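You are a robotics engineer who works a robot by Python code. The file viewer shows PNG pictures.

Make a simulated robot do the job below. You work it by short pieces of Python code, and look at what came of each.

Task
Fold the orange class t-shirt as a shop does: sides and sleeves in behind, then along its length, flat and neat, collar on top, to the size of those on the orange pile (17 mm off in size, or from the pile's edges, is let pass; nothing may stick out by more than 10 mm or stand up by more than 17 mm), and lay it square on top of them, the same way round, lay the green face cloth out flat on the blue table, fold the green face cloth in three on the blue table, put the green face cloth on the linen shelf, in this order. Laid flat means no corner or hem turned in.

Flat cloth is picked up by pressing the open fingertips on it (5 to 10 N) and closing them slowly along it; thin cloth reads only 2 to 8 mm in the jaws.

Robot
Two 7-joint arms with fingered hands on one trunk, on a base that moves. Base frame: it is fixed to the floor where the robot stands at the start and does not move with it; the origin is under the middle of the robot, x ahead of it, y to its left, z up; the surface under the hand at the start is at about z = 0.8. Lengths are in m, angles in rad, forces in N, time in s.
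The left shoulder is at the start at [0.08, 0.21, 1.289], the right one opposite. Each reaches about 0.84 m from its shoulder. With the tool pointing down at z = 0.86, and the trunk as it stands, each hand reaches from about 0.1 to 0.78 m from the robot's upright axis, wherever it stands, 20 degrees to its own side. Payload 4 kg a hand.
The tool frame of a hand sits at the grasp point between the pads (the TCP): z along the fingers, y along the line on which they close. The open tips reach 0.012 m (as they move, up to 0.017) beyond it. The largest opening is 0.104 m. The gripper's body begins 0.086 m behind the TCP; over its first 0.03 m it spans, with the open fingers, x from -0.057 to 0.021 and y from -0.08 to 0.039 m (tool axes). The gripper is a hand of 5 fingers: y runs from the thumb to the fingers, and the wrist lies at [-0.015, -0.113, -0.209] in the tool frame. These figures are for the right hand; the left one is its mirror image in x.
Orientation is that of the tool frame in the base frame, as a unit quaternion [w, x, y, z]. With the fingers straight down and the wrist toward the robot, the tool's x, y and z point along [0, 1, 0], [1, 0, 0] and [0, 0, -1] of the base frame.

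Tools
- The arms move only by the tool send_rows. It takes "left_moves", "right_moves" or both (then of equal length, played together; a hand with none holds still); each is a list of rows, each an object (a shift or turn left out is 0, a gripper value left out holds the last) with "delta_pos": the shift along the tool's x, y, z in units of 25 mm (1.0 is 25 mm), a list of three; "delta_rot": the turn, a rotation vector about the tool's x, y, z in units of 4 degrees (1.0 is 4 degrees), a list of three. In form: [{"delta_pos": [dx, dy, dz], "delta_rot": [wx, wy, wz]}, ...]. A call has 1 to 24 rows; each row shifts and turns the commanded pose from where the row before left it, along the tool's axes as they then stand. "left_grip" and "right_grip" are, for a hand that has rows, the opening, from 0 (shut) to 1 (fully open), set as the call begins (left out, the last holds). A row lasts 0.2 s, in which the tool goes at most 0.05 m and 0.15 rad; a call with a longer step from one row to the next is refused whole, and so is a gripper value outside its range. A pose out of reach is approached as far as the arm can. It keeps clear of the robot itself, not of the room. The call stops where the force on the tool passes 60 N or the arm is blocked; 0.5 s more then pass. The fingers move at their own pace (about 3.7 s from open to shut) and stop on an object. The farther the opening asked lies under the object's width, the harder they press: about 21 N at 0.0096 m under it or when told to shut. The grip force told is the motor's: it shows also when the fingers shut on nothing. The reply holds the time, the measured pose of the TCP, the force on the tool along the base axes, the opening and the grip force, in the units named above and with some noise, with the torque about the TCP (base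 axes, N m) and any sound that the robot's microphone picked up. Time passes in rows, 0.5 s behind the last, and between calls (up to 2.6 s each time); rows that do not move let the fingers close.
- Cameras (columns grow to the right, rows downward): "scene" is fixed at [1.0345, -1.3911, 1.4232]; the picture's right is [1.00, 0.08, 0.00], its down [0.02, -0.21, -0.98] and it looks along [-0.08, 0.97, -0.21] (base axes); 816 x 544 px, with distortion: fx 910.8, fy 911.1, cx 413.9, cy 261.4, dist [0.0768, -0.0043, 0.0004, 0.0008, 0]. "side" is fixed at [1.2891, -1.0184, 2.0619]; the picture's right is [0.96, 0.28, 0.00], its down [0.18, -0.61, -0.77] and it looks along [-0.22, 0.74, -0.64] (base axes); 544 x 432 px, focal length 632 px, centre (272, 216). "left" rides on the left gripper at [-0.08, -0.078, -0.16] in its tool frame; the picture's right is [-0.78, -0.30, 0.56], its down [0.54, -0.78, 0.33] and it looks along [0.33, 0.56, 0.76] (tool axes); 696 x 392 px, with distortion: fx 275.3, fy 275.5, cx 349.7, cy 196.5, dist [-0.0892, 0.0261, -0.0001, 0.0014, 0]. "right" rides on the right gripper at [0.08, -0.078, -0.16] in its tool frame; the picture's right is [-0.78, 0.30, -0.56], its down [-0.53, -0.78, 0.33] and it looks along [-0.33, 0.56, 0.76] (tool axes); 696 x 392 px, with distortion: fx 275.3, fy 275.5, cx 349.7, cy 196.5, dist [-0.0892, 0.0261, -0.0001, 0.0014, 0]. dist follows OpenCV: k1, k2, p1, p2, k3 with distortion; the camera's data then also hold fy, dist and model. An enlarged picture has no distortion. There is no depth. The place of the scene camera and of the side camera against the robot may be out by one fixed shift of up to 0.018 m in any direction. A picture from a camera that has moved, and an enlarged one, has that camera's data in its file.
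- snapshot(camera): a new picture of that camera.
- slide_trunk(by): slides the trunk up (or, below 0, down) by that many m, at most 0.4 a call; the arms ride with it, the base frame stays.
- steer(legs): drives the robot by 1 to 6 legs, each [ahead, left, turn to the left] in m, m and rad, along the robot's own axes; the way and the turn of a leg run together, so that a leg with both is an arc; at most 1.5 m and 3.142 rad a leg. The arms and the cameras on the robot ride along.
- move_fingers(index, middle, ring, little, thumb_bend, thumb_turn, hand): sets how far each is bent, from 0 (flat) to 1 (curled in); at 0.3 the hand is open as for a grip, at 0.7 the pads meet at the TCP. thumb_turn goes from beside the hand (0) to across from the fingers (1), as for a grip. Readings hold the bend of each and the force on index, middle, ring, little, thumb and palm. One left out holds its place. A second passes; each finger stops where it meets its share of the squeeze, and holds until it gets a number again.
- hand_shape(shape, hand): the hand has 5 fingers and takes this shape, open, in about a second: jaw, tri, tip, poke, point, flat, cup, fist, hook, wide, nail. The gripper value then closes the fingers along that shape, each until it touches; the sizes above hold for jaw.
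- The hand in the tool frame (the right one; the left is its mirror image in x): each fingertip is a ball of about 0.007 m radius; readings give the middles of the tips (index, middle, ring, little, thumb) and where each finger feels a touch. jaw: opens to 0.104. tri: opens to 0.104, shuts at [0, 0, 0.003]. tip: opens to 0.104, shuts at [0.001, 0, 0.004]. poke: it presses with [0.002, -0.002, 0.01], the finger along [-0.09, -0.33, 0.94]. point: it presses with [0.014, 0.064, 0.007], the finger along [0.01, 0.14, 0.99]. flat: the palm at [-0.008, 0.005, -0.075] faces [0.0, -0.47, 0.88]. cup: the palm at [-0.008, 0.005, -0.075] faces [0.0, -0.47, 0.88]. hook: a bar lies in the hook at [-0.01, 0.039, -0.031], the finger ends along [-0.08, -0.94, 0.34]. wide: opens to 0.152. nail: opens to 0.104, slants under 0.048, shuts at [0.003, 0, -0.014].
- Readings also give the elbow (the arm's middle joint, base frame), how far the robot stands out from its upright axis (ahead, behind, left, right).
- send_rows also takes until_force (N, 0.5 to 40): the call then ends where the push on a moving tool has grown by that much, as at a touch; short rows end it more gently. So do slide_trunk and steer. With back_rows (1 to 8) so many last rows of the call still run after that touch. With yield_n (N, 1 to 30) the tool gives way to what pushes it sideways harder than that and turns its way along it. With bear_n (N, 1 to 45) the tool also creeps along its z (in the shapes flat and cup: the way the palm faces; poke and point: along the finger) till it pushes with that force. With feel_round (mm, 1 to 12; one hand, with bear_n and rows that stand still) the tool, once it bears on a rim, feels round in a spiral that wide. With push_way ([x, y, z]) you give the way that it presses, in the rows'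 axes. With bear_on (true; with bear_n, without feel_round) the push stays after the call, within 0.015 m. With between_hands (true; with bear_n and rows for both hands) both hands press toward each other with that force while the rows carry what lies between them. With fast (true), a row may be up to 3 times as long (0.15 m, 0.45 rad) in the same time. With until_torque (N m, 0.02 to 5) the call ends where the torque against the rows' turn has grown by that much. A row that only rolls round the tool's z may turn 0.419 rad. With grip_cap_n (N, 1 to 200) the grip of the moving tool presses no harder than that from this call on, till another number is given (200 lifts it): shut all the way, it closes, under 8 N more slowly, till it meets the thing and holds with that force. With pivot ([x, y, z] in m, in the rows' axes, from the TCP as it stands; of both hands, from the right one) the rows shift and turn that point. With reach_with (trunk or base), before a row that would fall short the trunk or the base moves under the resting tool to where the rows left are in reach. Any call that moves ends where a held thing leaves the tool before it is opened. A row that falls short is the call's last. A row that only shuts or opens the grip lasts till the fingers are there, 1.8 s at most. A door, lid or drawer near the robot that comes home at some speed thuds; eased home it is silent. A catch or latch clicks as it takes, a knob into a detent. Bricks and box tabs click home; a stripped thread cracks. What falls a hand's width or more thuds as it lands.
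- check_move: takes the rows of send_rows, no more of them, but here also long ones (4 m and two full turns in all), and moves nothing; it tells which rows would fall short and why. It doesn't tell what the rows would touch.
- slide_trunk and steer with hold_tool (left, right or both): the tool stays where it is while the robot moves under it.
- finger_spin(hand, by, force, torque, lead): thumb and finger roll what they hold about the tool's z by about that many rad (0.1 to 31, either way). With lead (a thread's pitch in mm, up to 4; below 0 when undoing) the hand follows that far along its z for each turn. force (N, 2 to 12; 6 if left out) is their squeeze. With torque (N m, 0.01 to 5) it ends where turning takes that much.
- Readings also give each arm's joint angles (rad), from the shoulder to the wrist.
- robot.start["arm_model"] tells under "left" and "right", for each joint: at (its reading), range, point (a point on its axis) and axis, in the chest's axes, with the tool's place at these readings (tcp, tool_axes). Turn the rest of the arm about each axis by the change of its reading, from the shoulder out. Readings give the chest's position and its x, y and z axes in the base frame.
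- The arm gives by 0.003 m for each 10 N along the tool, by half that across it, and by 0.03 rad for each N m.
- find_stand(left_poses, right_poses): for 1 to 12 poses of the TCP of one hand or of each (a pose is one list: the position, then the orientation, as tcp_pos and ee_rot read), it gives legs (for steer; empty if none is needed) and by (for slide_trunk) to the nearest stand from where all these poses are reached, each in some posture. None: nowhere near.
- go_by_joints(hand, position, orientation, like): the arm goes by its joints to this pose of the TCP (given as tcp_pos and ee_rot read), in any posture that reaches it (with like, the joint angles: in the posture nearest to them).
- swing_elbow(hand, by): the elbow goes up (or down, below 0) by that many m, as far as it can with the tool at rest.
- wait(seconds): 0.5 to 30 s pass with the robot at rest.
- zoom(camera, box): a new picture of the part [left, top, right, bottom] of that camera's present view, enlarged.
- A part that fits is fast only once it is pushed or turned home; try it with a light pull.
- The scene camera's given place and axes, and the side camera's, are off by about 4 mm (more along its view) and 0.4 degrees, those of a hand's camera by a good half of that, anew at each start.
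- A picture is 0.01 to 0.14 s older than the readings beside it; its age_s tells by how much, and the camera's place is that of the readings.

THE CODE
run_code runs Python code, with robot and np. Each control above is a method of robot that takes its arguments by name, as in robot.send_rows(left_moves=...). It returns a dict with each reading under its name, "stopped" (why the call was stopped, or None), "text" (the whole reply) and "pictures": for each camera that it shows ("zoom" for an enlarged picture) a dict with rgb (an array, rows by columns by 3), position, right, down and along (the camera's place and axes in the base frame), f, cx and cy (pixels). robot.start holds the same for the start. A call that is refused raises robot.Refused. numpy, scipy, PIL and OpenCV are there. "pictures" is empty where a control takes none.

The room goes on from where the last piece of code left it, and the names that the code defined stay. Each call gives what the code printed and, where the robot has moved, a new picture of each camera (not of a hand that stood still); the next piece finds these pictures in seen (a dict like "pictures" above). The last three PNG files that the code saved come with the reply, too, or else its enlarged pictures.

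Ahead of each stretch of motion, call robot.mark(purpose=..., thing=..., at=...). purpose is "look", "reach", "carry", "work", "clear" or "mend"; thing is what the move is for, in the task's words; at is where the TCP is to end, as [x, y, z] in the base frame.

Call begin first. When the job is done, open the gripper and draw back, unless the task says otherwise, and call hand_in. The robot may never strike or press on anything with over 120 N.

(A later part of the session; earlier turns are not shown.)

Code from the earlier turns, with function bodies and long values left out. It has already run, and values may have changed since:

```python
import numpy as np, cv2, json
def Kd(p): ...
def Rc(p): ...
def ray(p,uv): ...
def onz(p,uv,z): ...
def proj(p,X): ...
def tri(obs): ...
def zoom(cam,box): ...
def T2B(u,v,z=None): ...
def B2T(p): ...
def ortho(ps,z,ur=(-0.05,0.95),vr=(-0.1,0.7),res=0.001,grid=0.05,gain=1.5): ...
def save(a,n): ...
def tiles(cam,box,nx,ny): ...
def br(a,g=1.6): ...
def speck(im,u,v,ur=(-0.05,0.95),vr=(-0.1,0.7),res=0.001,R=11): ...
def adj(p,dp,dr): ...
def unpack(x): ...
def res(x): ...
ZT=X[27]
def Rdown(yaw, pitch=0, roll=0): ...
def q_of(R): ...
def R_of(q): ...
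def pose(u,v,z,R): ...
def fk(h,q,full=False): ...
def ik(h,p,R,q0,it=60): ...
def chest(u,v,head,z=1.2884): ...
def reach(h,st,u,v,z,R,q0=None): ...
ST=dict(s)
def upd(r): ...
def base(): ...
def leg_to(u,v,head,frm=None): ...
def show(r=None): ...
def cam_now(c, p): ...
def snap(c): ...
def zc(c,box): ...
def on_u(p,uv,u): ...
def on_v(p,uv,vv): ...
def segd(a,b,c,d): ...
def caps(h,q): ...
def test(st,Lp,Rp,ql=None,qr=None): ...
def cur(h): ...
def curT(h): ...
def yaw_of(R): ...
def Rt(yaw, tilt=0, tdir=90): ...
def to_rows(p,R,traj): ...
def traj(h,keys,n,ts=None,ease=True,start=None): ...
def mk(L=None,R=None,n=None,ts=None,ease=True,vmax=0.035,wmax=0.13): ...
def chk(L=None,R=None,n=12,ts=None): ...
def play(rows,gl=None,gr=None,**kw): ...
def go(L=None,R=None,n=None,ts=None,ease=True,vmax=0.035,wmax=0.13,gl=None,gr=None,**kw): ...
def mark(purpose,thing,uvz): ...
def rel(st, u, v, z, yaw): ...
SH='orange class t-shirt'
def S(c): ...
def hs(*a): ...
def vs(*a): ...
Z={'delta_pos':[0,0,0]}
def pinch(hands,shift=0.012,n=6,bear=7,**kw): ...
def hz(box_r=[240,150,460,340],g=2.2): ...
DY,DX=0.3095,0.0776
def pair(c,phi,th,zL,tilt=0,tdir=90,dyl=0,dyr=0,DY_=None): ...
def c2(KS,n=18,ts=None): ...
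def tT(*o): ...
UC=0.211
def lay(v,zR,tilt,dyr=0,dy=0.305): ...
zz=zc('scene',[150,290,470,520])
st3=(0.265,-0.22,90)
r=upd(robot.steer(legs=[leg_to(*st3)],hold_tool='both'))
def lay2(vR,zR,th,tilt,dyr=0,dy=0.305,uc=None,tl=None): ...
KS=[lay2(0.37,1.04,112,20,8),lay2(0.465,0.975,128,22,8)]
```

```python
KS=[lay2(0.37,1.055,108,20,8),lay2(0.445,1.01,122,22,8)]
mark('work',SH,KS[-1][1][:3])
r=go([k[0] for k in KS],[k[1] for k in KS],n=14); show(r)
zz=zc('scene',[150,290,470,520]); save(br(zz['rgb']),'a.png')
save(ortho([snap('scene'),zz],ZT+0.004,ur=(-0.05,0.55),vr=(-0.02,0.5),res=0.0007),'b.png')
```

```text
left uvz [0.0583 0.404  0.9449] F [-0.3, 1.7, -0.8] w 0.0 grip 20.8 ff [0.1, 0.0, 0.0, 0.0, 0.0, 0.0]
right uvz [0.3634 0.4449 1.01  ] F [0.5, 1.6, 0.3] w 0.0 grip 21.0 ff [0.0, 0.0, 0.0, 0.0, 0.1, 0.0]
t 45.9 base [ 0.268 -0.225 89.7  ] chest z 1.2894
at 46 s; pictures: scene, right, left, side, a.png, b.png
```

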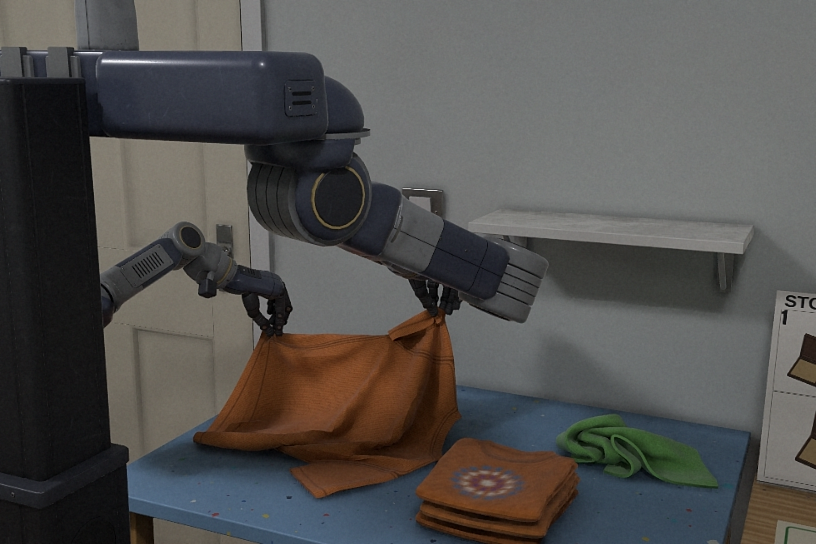

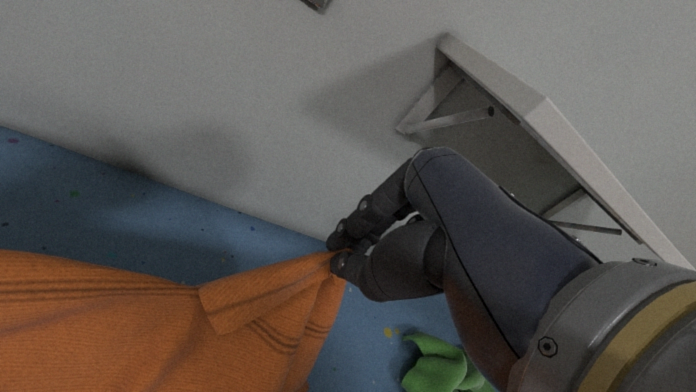

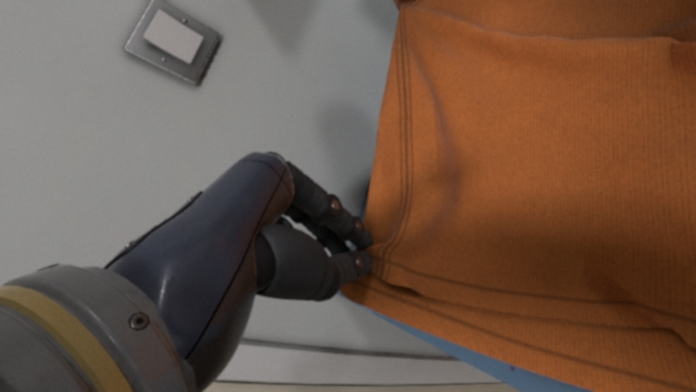

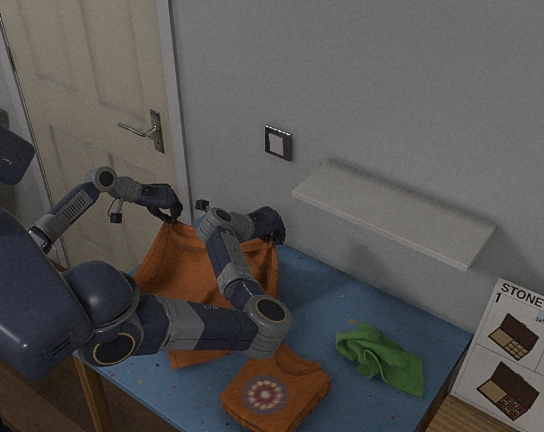

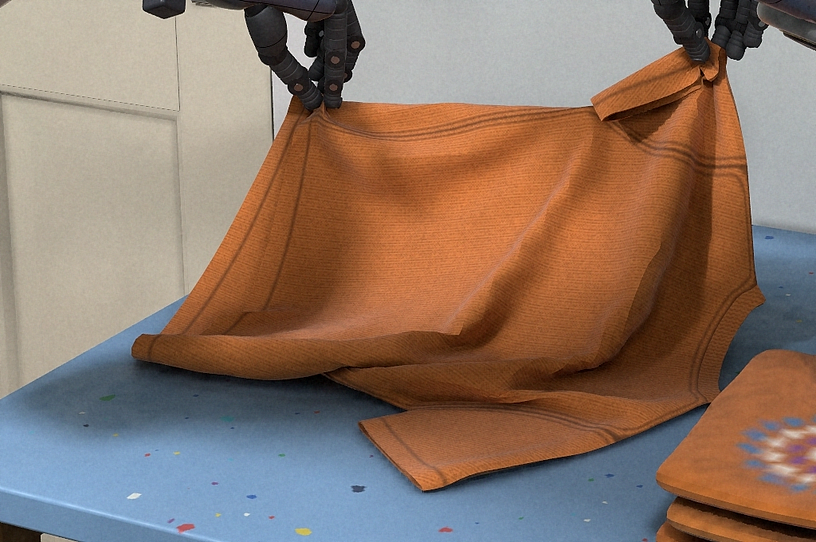

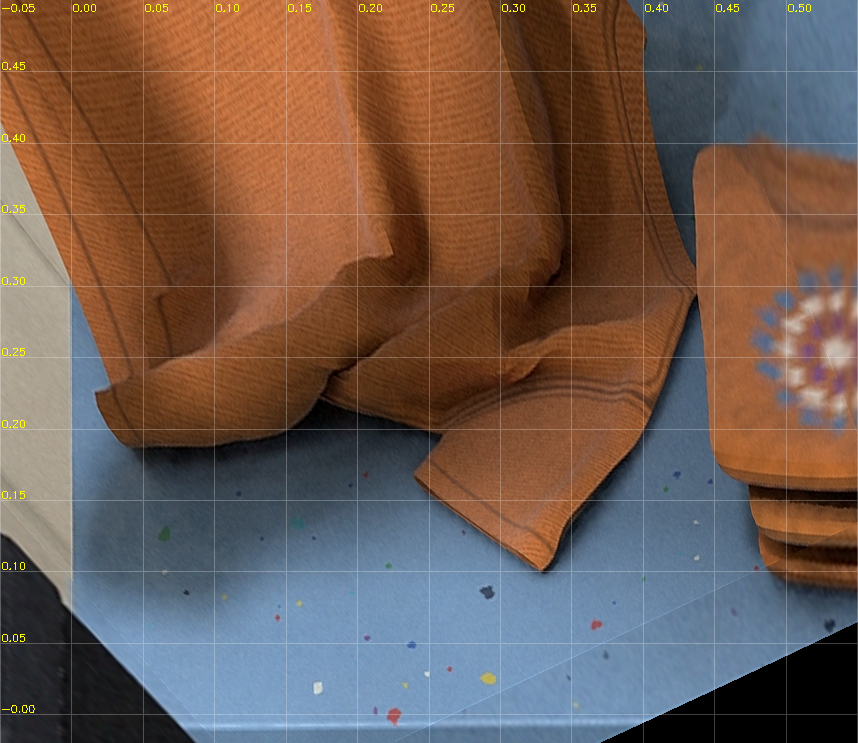

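```python
st4=(0.35,-0.13,86)
mark('work',SH,(0.365,0.55,0.84))
r=upd(robot.steer(legs=[leg_to(*st4)],hold_tool='both')); show(r); print(r['text'][-80:])
KS=[((0.055,0.455,0.89,Rt(40.6,22)),(0.368,0.505,0.935,Rt(76,22))),((0.052,0.495,0.83,Rt(40.6,20)),(0.37,0.555,0.845,Rt(74,22)))]
c2(KS,n=8)
```

```text
left uvz [0.0575 0.4035 0.9442] F [-1.5, 2.9, -1.4] w 0.0 grip 20.6 ff [0.0, 0.1, 0.0, 0.0, 0.0, 0.0]
right uvz [0.3629 0.4442 1.0101] F [-0.7, 0.8, -2.2] w 0.0 grip 20.7 ff [0.0, 0.1, 0.1, 0.1, 0.0, 0.0]
t 50.1 base [ 0.348 -0.126 86.377] chest z 1.2899
es: [[0.4057, 0.914, -0.0026], [-0.914, 0.4057, -0.0008], [0.0004, 0.0027, 1.0]]
['every row is in reach']
at 50 s; pictures: scene, side
```

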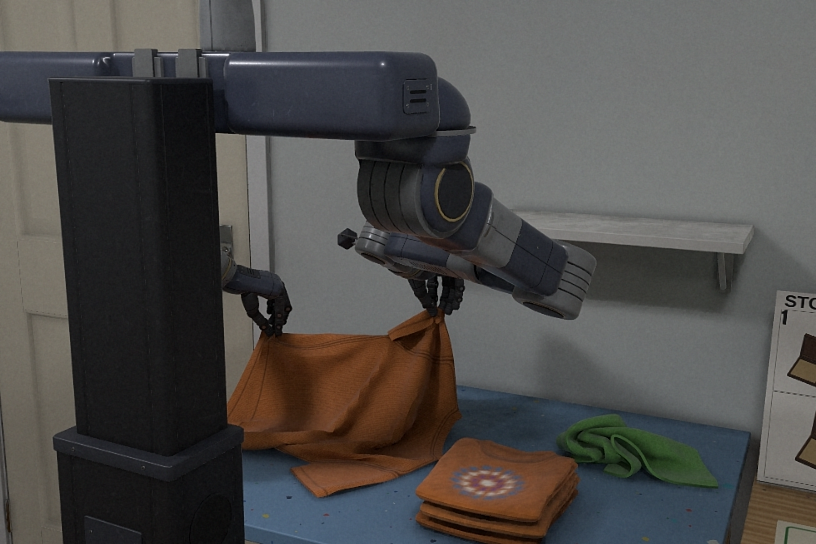

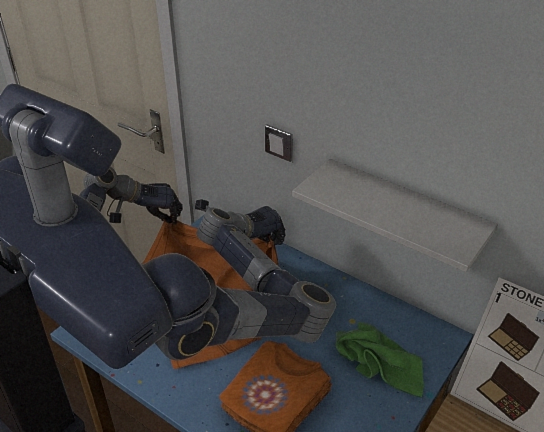

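```python
KS=[((0.057,0.455,0.89,Rt(40.6,22)),(0.365,0.505,0.935,Rt(76,22))),((0.054,0.495,0.83,Rt(40.6,20)),(0.366,0.555,0.845,Rt(74,22)))]
r=go([k[0] for k in KS],[k[1] for k in KS],n=12); show(r)
zz=zc('scene',[200,330,500,520]); save(br(zz['rgb']),'a.png')
save(hs(ortho([snap('scene'),zz],ZT+0.004,ur=(-0.05,0.55),vr=(0.05,0.65),res=0.0009),ortho([snap('left')],ZT+0.004,ur=(-0.05,0.55),vr=(0.05,0.65),res=0.0009)),'b.png')
```

```text
left uvz [0.0545 0.4945 0.8305] F [-1.3, 0.8, -0.1] w 0.0 grip 21.3 ff [0.0, 0.0, 0.0, 0.1, 0.1, 0.0]
right uvz [0.3665 0.5548 0.845 ] F [-0.1, 0.9, 0.8] w 0.0 grip 21.0 ff [0.0, 0.2, 0.1, 0.0, 0.0, 0.0]
t 53.6 base [ 0.348 -0.126 86.377] chest z 1.2908
at 54 s; pictures: scene, right, left, side, a.png, b.png
```

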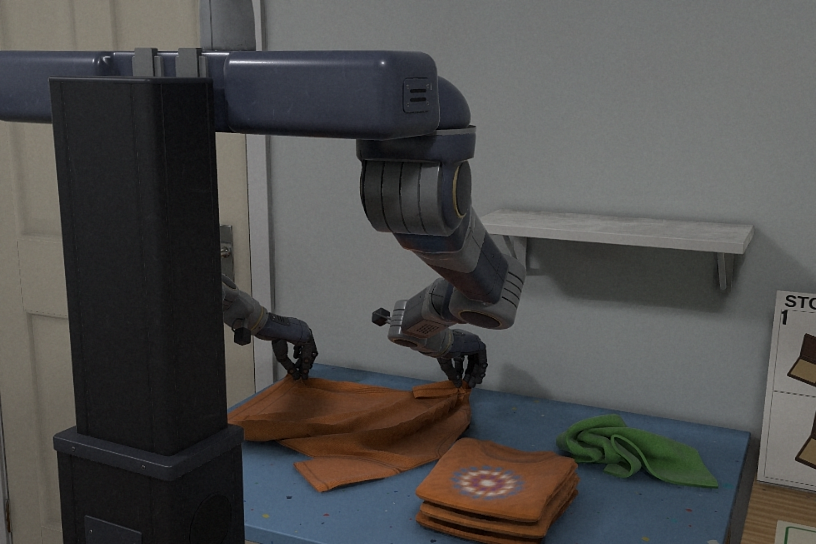

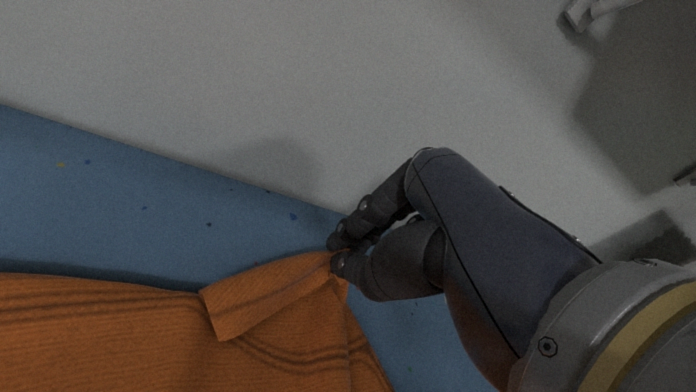

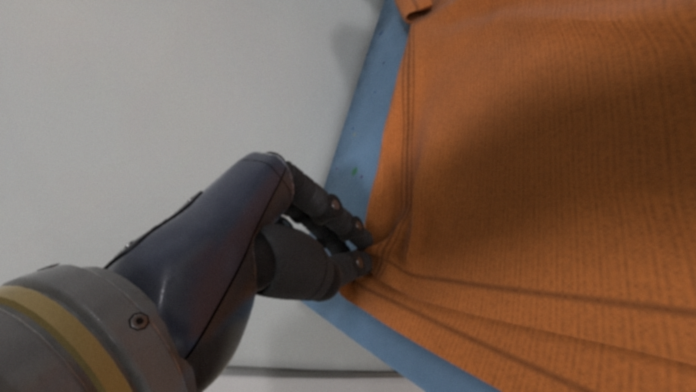

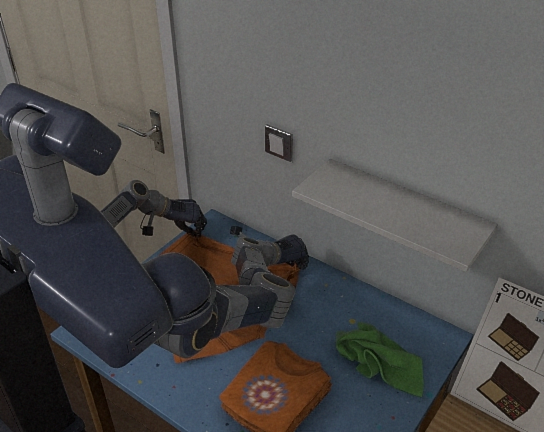

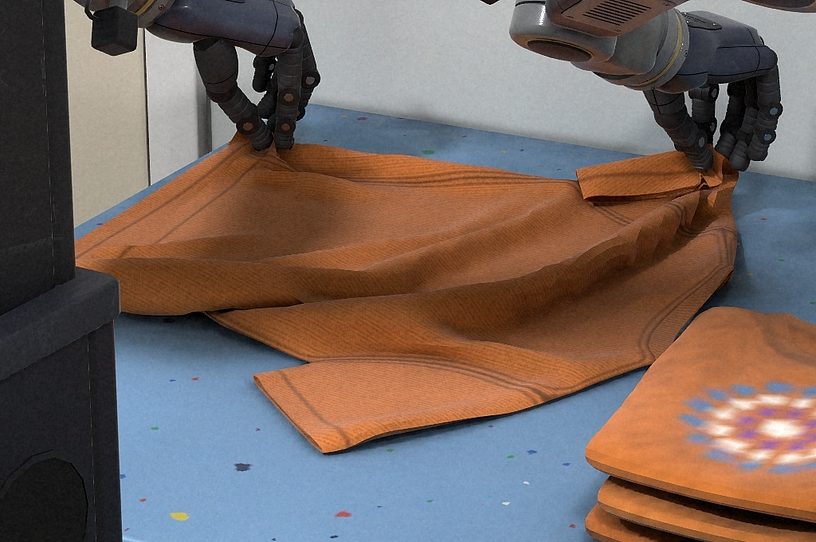

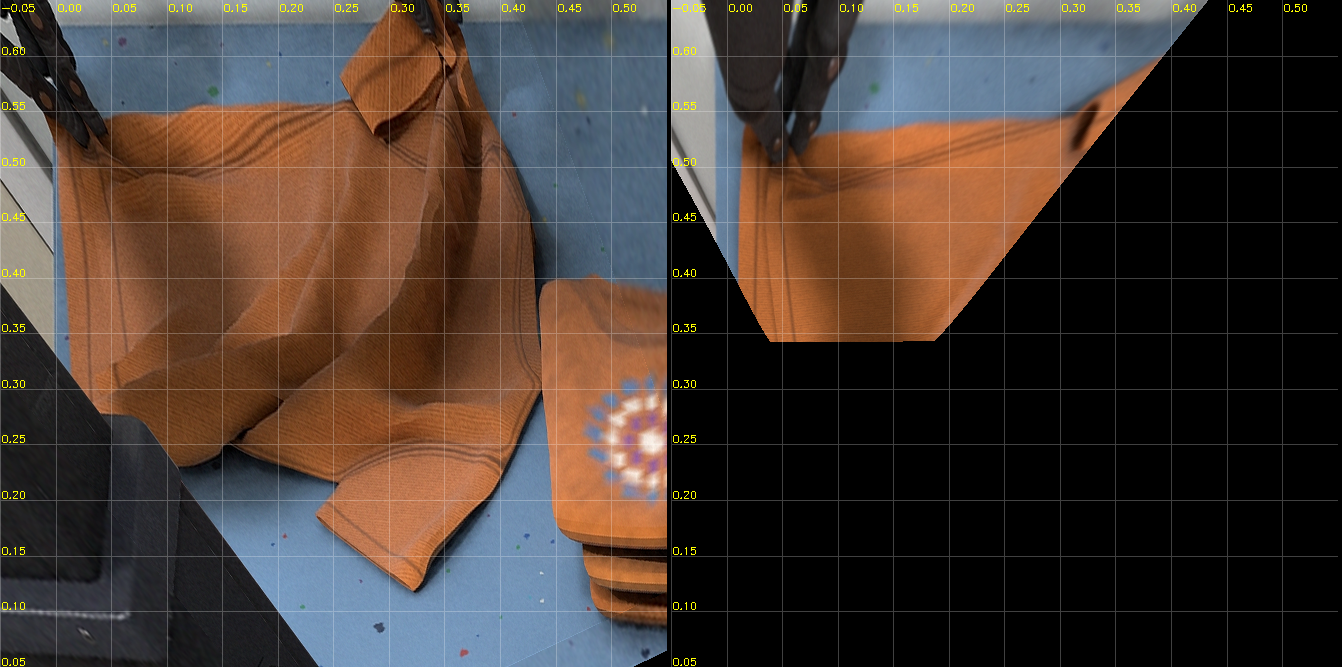

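```python
mark('clear',SH,(0.40,0.2,1.03))
r=go([(0.052,0.507,0.832)],[(0.368,0.565,0.84)],n=4,gl=0.17,gr=0.17,ease=False)
KL=[(0.05,0.515,0.865,Rt(42,20)),(0.07,0.40,0.96,Rt(60,12)),(0.10,0.17,1.03,Rt(80,0))]
KR=[(0.366,0.567,0.875,Rt(76,22)),(0.37,0.42,0.96,Rt(88,12)),(0.43,0.2,1.03,Rt(100,0))]
chk(KL,KR,n=12)
r=go(KL,KR,ts=[0.18,0.55,1],n=18); show(r)
def both(ur=(-0.05,0.55),vr=(0.02,0.65),res=0.0009,z=None,cams=('left','right'),grid=0.05):
    out=[]
    for c in cams:
        p=snap(c); h,w=p['rgb'].shape[:2]
        cs=proj(p,[T2B(u,v,z or ZT) for u in np.linspace(*ur,6) for v in np.linspace(*vr,6)])
        ok=(cs[:,0]>-150)&(cs[:,0]<w+150)&(cs[:,1]>-150)&(cs[:,1]<h+150); ps=[p]
        if ok.sum()>2:
            l,t=np.clip(cs[ok].min(0),0,[w,h]); r_,b=np.clip(cs[ok].max(0),0,[w,h])
            if r_-l>30 and b-t>30: ps+=[cam_now(c,q) for q in tiles(c,[l,t,r_,b],2,2)]
        out.append(ortho(ps,z or ZT+0.004,ur=ur,vr=vr,res=res,grid=grid,gain={'left':1.45,'right':1.8}.get(c,1.6)))
    return hs(*out)
save(both(),'a.png')
zz=zc('scene',[200,330,500,520]); save(br(zz['rgb']),'b.png')
```

```text
left hand would fall short: row 12 (row 12: the arm would meet the robot's body; short by 0.016 m and 0.017 rad; the last pose is in reach with the trunk moved by 0.05 m; with reach_with the robot looks for a place from which the rows are in reach)
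left fingertips at the last pose, as now bent (base frame): [[0.603, -0.016, 1.026], [0.589, -0.007, 1.027], [0.575, 0.001, 1.029], [0.562, 0.01, 1.042], [0.581, -0.042, 1.027]]
right fingertips at the last pose, as now bent (base frame): [[0.91, -0.097, 1.025], [0.926, -0.1, 1.025], [0.943, -0.103, 1.029], [0.957, -0.102, 1.041], [0.91, -0.13, 1.026]]
1, 0.003]]
right_joint angles: [0.641, 1.031, -1.677, 2.377, 0.456, -1.751, 1.286]
right_elbow: [1.182, -0.295, 1.138]
left joints allow a turn about the tool's z of: [0.175, 0.0]
right joints allow a turn about the tool's z of: [1.222, -4.363]
trunk travel left (down, up): [-0.665, 0.175]
robot x, y, heading: [0.7229, -0.3907, 1.155]
stands out: [0.39, 0.27, 0.35, 0.45]
chest position: [0.7231, -0.3909, 1.2899]
chest axes: [[0.4057, 0.914, -0.0016], [-0.914, 0.4057, 0.0], [0.0007, 0.0015, 1.0]]
left uvz [0.0965 0.1857 1.0272] F [-2.0, 1.2, 0.1] w 0.0203 grip 0.1 ff [0.1, 0.0, 0.1, 0.0, 0.0, 0.0]
right uvz [0.4301 0.1993 1.0288] F [1.6, 1.4, 1.0] w 0.0195 grip 0.1 ff [0.0, 0.0, 0.1, 0.0, 0.1, 0.1]
t 59.8 base [ 0.348 -0.126 86.377] chest z 1.2899
at 60 s; pictures: scene, right, left, side, a.png, b.png
```

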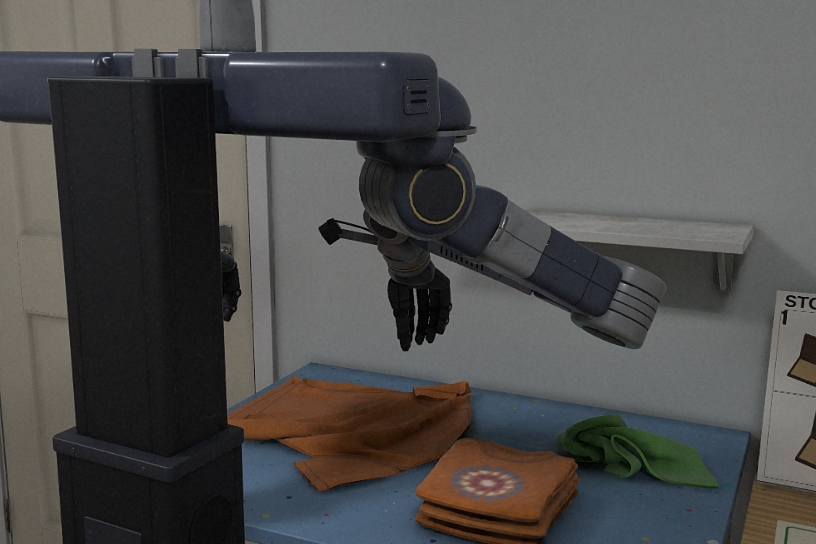

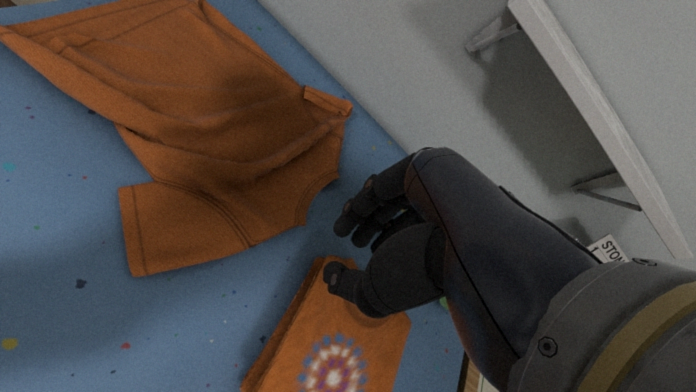

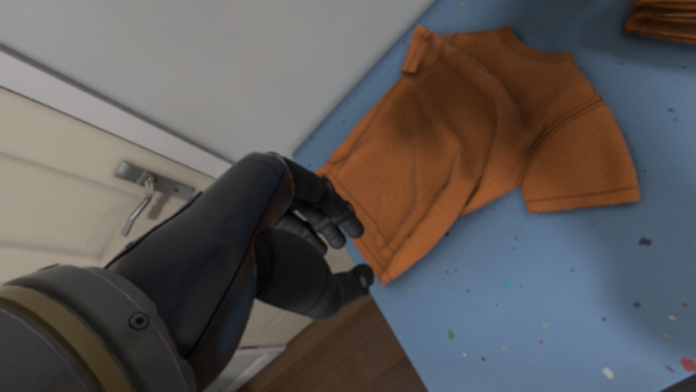

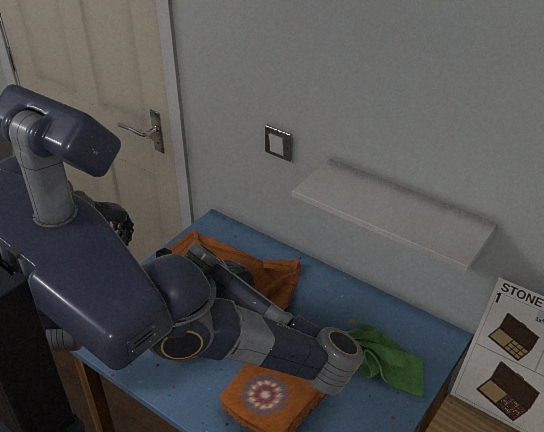

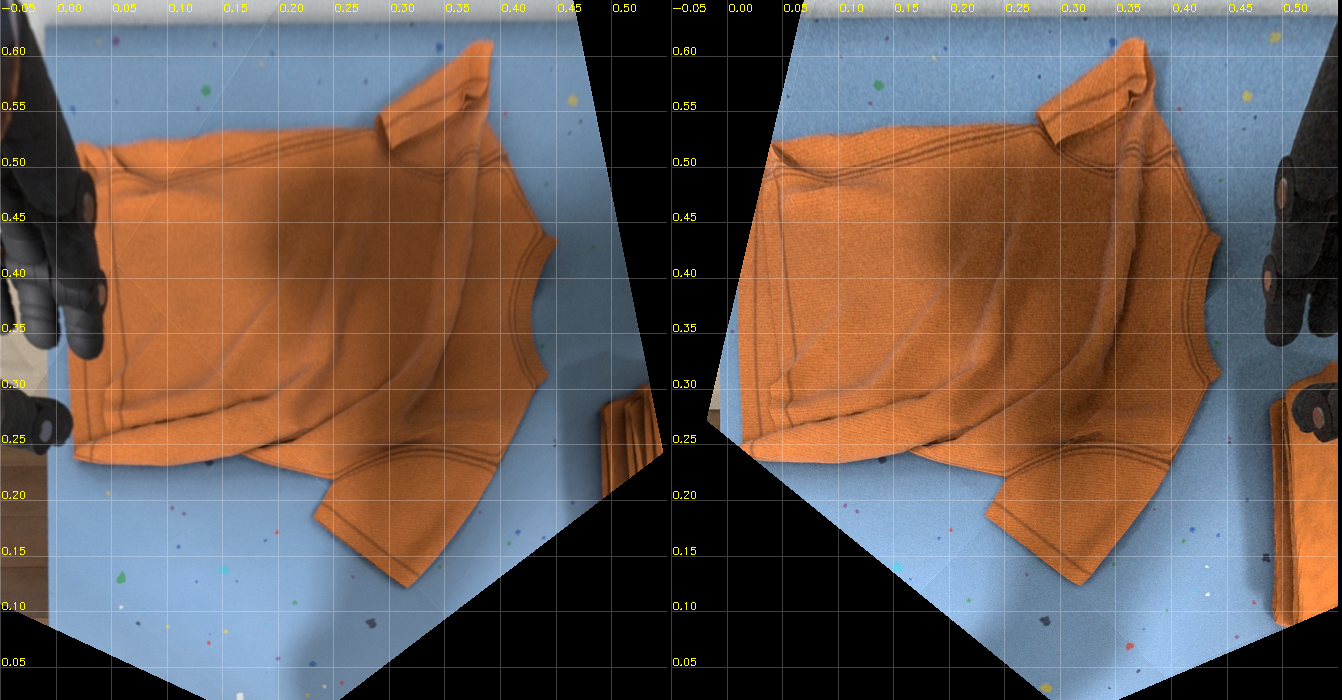

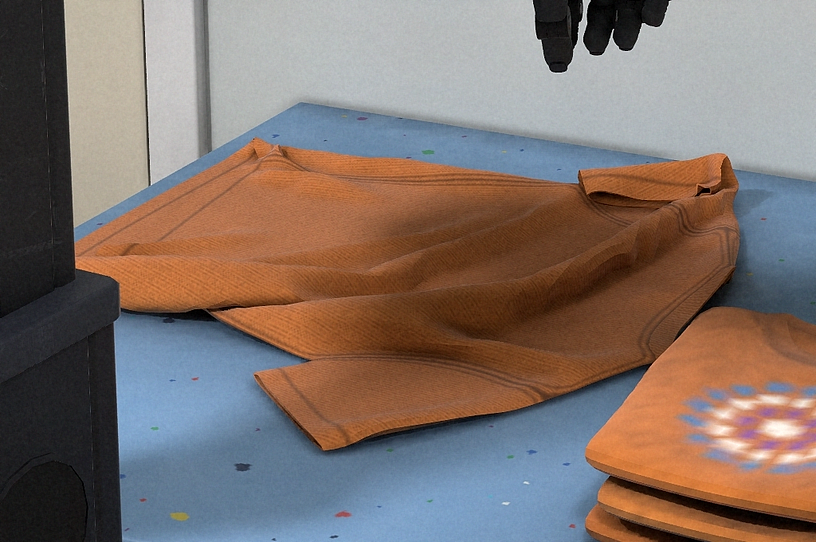

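```python
a=br(zoom('right',[0,0,190,150])['rgb'],1.9); b=br(zoom('right',[220,60,380,200])['rgb'],2.1)
c=br(zoom('left',[300,150,500,300])['rgb'],1.6); d=br(zoom('left',[380,10,600,150])['rgb'],1.8)
save(vs(hs(a,b),hs(c,d)),'a.png')
save(both(ur=(-0.02,0.5),vr=(0.1,0.64),res=0.00055,cams=('right',)),'b.png')
```

```text
at 60 s; pictures: a.png, b.png
```

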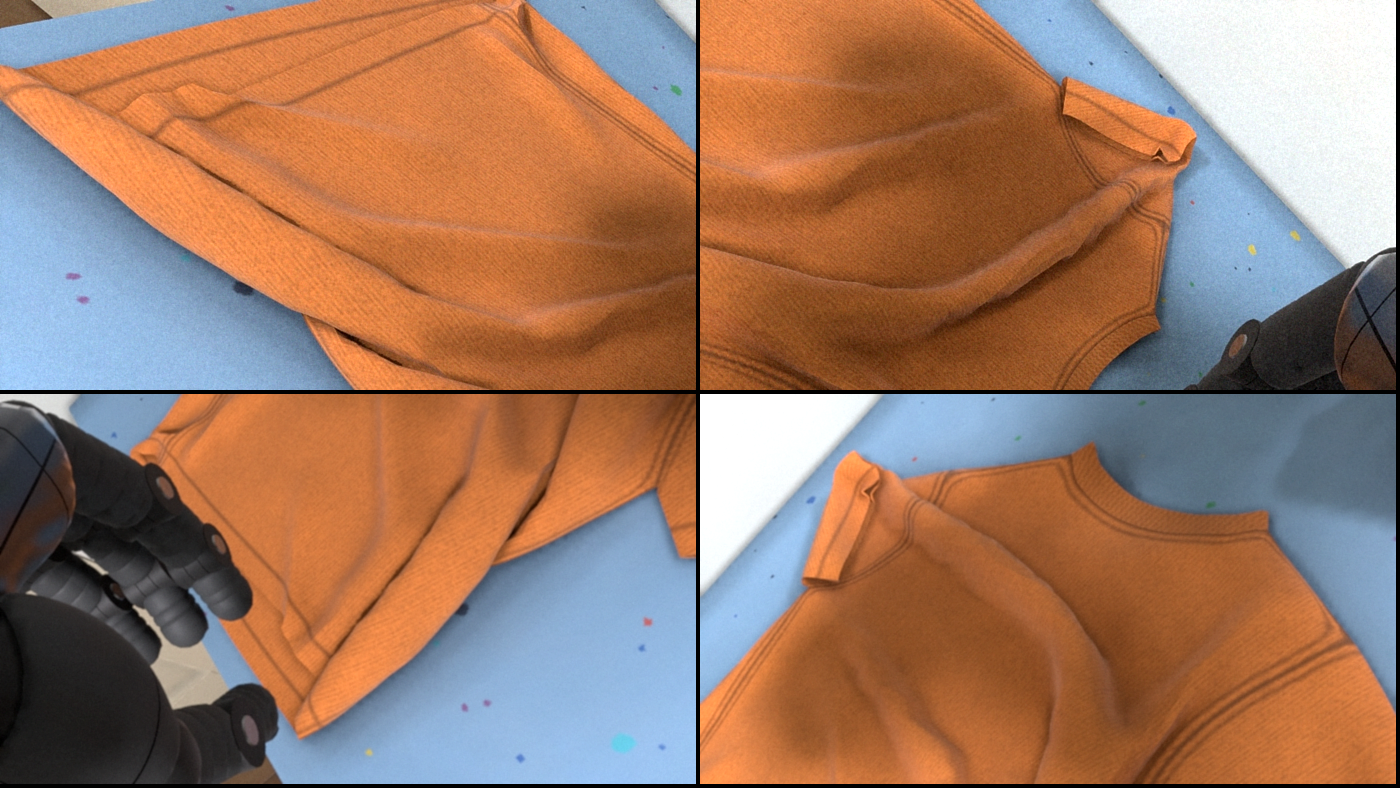

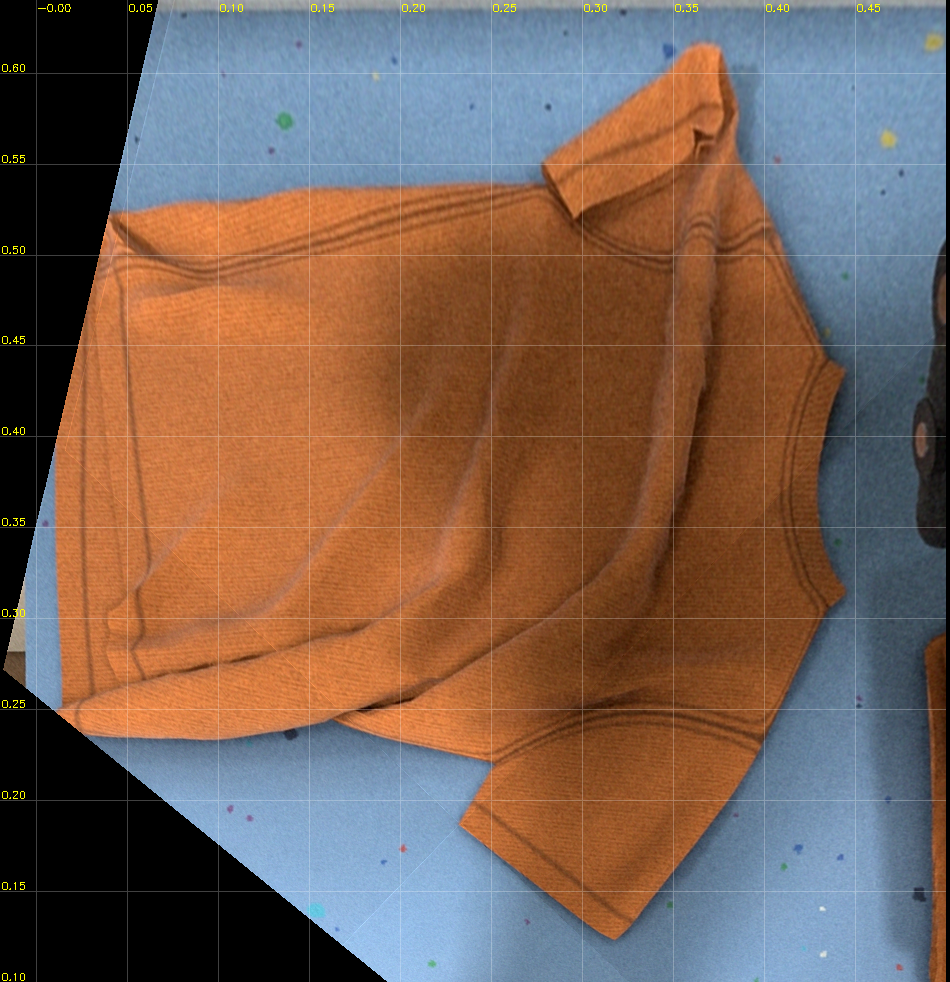

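```python
def ok(L=None,R=None,n=14,ts=None):
    r=robot.check_move(**mk(L,R,n,ts,ease=False)); t=[l for l in r['text'].split('\n') if 'fingertips' not in l]
    good=all('short' not in l for l in t)
    if not good: print(t)
    return good
def gog(L=None,R=None,**kw):
    if not ok(L,R,ts=kw.get('ts')): raise RuntimeError('not in reach')
    r=go(L,R,**kw); show(r); return r
def press(hands,bear=7,n=5):
    r=upd(robot.send_rows(**{h+'_moves':[Z]*n for h in hands},bear_n=bear)); show(r); return r
GL=np.array([0.060,0.495]); GR=np.array([0.383,0.226])
KL=[(0.07,0.43,0.92,Rdown(85)),(*GL,0.85,Rdown(88)),(*GL,0.828)]
KR=[(0.395,0.22,0.92,Rdown(72)),(*GR,0.85,Rdown(60)),(*GR,0.826)]
print(ok(KL+[(*GL,0.813),(0.05,0.555,0.83,Rt(88,15))],KR+[(*GR,0.813),(0.41,0.22,0.82,Rdown(66))]))
mark('mend',SH,(*GR,0.813))
r=gog(KL,KR,ts=[0.55,0.85,1],gl=0.29,gr=0.29)
save(hz([200,100,500,380]),'a.png')
```

```text
True
left uvz [0.0573 0.4953 0.8282] F [-1.9, 0.6, 1.2] w 0.032 grip 0.1 ff [0.0, 0.0, 0.0, 0.0, 0.0, 0.0]
right uvz [0.3823 0.2271 0.8266] F [1.7, 1.3, 0.8] w 0.0309 grip 0.0 ff [0.0, 0.0, 0.0, 0.0, 0.0, 0.0]
t 64.1 base [ 0.348 -0.126 86.377] chest z 1.2902
at 64 s; pictures: scene, right, left, side, a.png
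```

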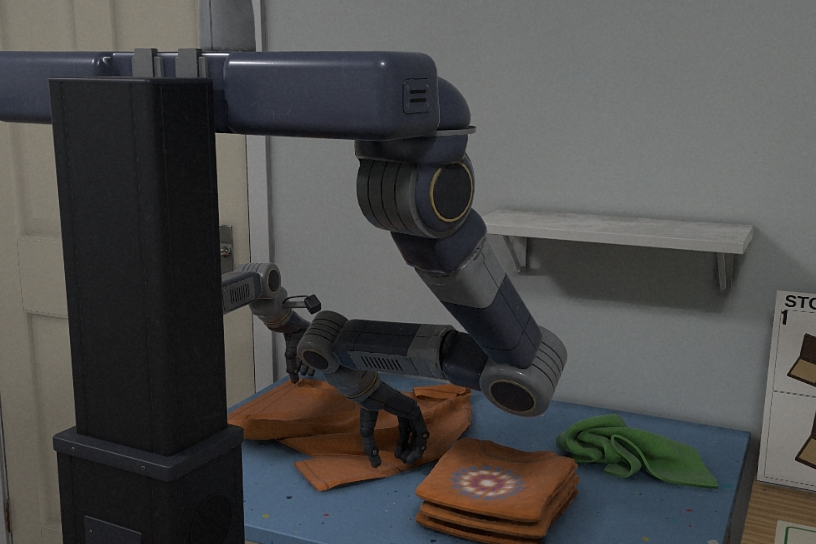

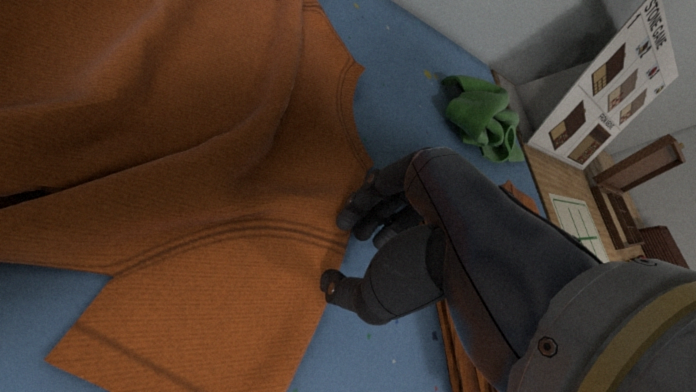

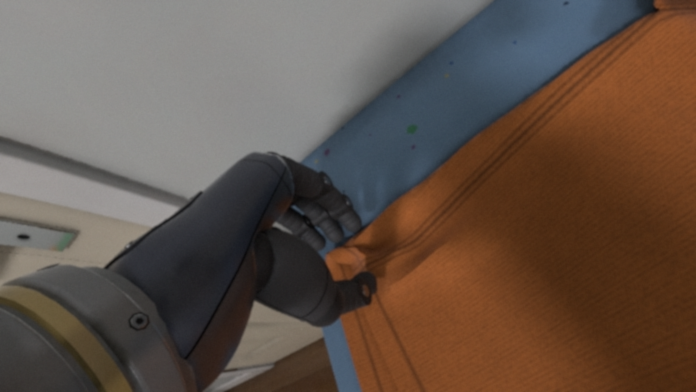

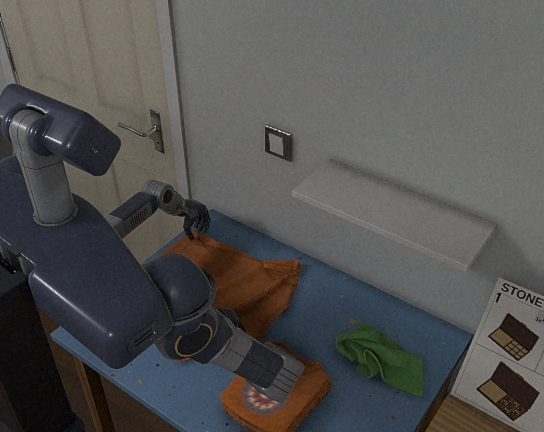

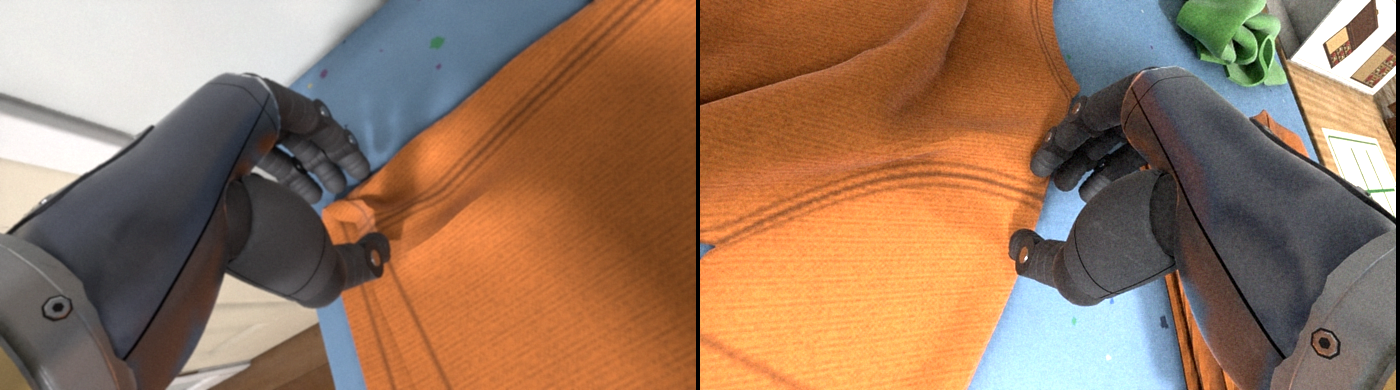

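```python
def land(h,z=None,d=(0,0),box=None,g=1.8):
    z=z or ZT+0.005
    b=box or ([230,130,450,350] if h=='right' else [246,130,466,350])
    p=zc(h,b); im=br(p['rgb'],g).copy(); T,R=cur(h); off=T2B(*d)-T2B(0,0)
    for i,f in enumerate(ST[h+'_fingertips']):
        if i==3: continue
        X=T+R@np.array(f); X[2]=z; X[:2]+=off
        c=proj(p,[X+0.007*np.array([np.cos(a),np.sin(a),0]) for a in np.linspace(0,6.283,20)])
        cv2.polylines(im,[c.astype(np.int32)],True,(0,255,0),1)
    return im
save(vs(hs(land('left'),land('right',g=2.2)),hs(land('left',d=(0.005,-0.008)),land('right',d=(-0.002,0.001),g=2.2))),'a.png')
```

```text
at 64 s; pictures: a.png
```

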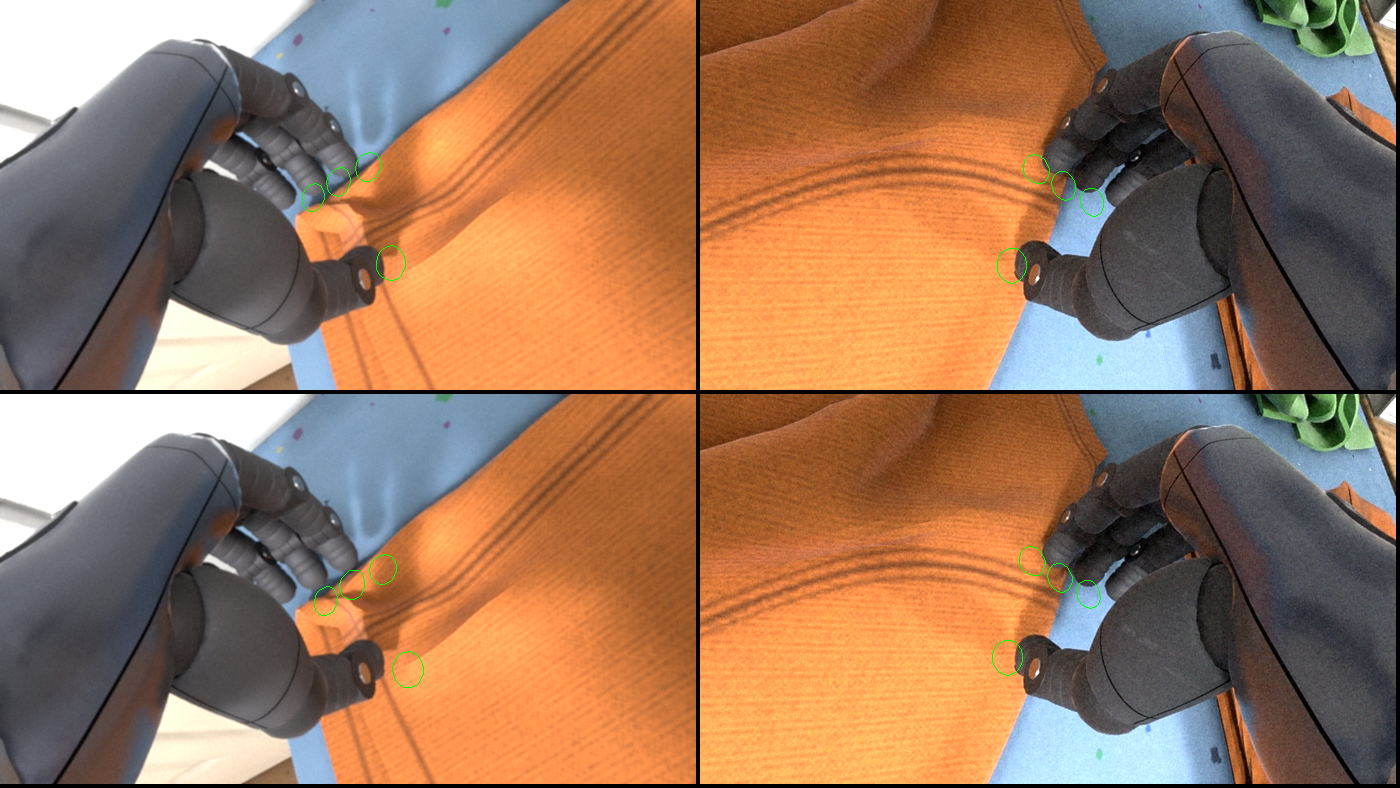

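```python
l=curT('left'); r_=curT('right')
go([(l[0]+0.008,l[1]-0.010,0.821)],[(r_[0],r_[1],0.819)],n=3)
press(['left','right'],6)
pinch(['left','right'],shift={'left':0.008,'right':0.0},n=5,bear=6)
save(hz([200,100,500,380]),'a.png')
```

```text
left uvz [0.0652 0.4859 0.8136] F [-2.7, 0.7, 6.4] w 0.029 grip 0.1 ff [0.0, 0.0, 0.0, 0.1, 0.0, 0.0]
right uvz [0.3826 0.2271 0.8133] F [1.1, 0.6, 7.9] w 0.0301 grip 0.0 ff [0.0, 0.0, 0.0, 0.0, 0.0, 0.0]
t 67.1 base [ 0.348 -0.126 86.377] chest z 1.2904
left uvz [0.065  0.4939 0.8142] F [-2.1, 3.1, 6.9] w 0.0 grip 20.1 ff [0.1, 0.1, 0.0, 0.0, 0.0, 0.0]
right uvz [0.3819 0.2263 0.814 ] F [0.5, 0.7, 6.4] w 0.0 grip 21.2 ff [0.0, 0.0, 0.0, 0.0, 0.0, 0.0]
t 69.2 base [ 0.348 -0.126 86.377] chest z 1.2902
at 69 s; pictures: scene, right, left, side, a.png
```

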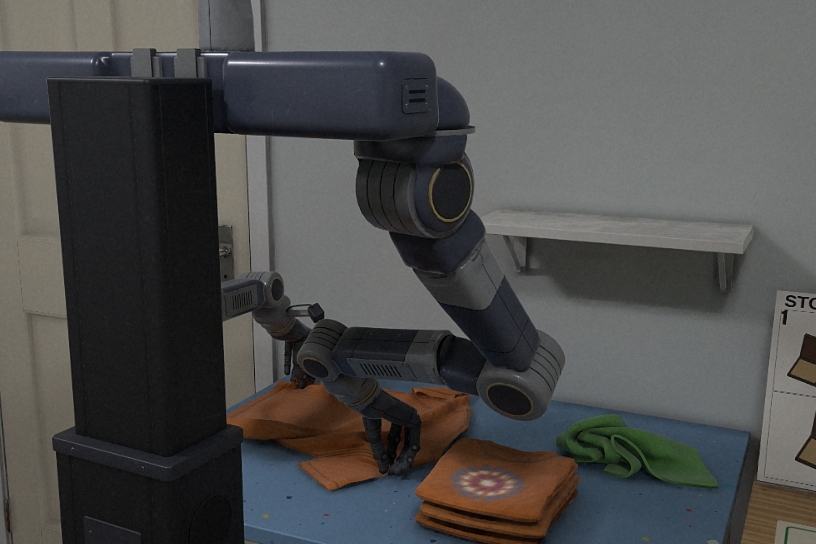

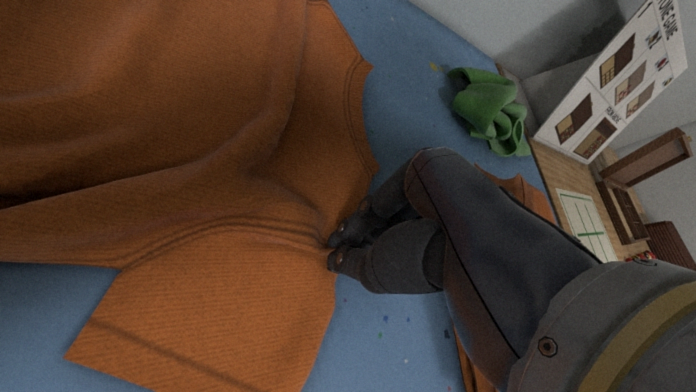

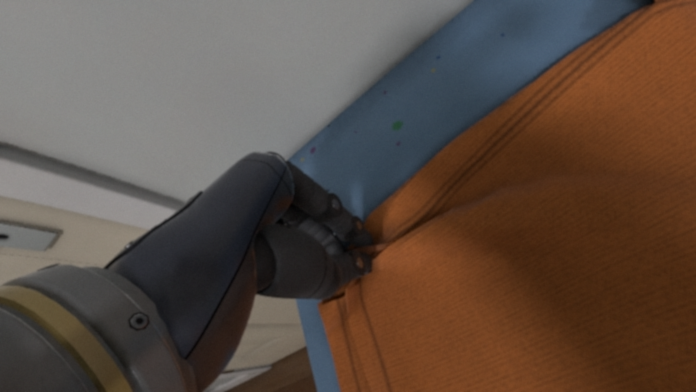

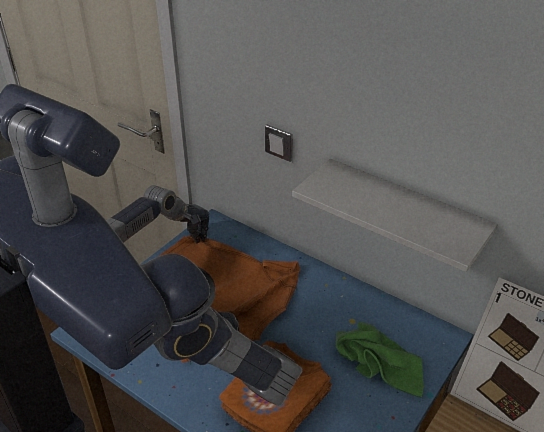

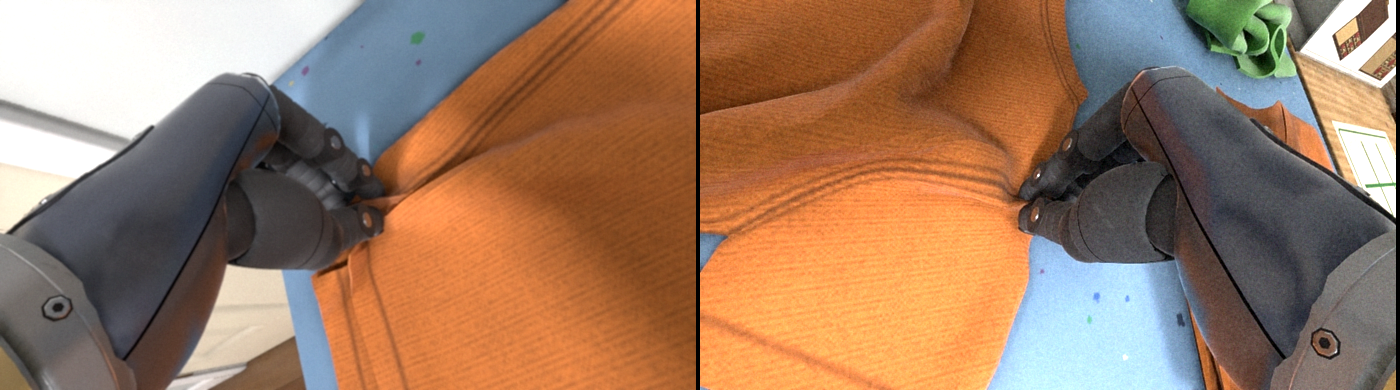

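```python
mark('mend',SH,(0.408,0.224,0.822))
r=gog([(0.063,0.498,0.828),(0.052,0.524,0.828)],[(0.386,0.226,0.824),(0.408,0.224,0.823,Rdown(66))],n=10,ts=[0.3,1])
zz=zc('scene',[200,330,500,520]); save(br(zz['rgb']),'b.png')
save(both(),'a.png')
```

```text
left uvz [0.0522 0.5239 0.8244] F [-1.1, -1.4, -0.1] w 0.0 grip 20.8 ff [0.0, 0.0, 0.0, 0.0, 0.0, 0.0]
right uvz [0.4088 0.2251 0.8211] F [1.4, 1.5, -1.3] w 0.0 grip 21.3 ff [0.1, 0.0, 0.0, 0.1, 0.0, 0.0]
t 71.7 base [ 0.348 -0.126 86.377] chest z 1.2902
at 72 s; pictures: scene, right, left, side, b.png, a.png
```

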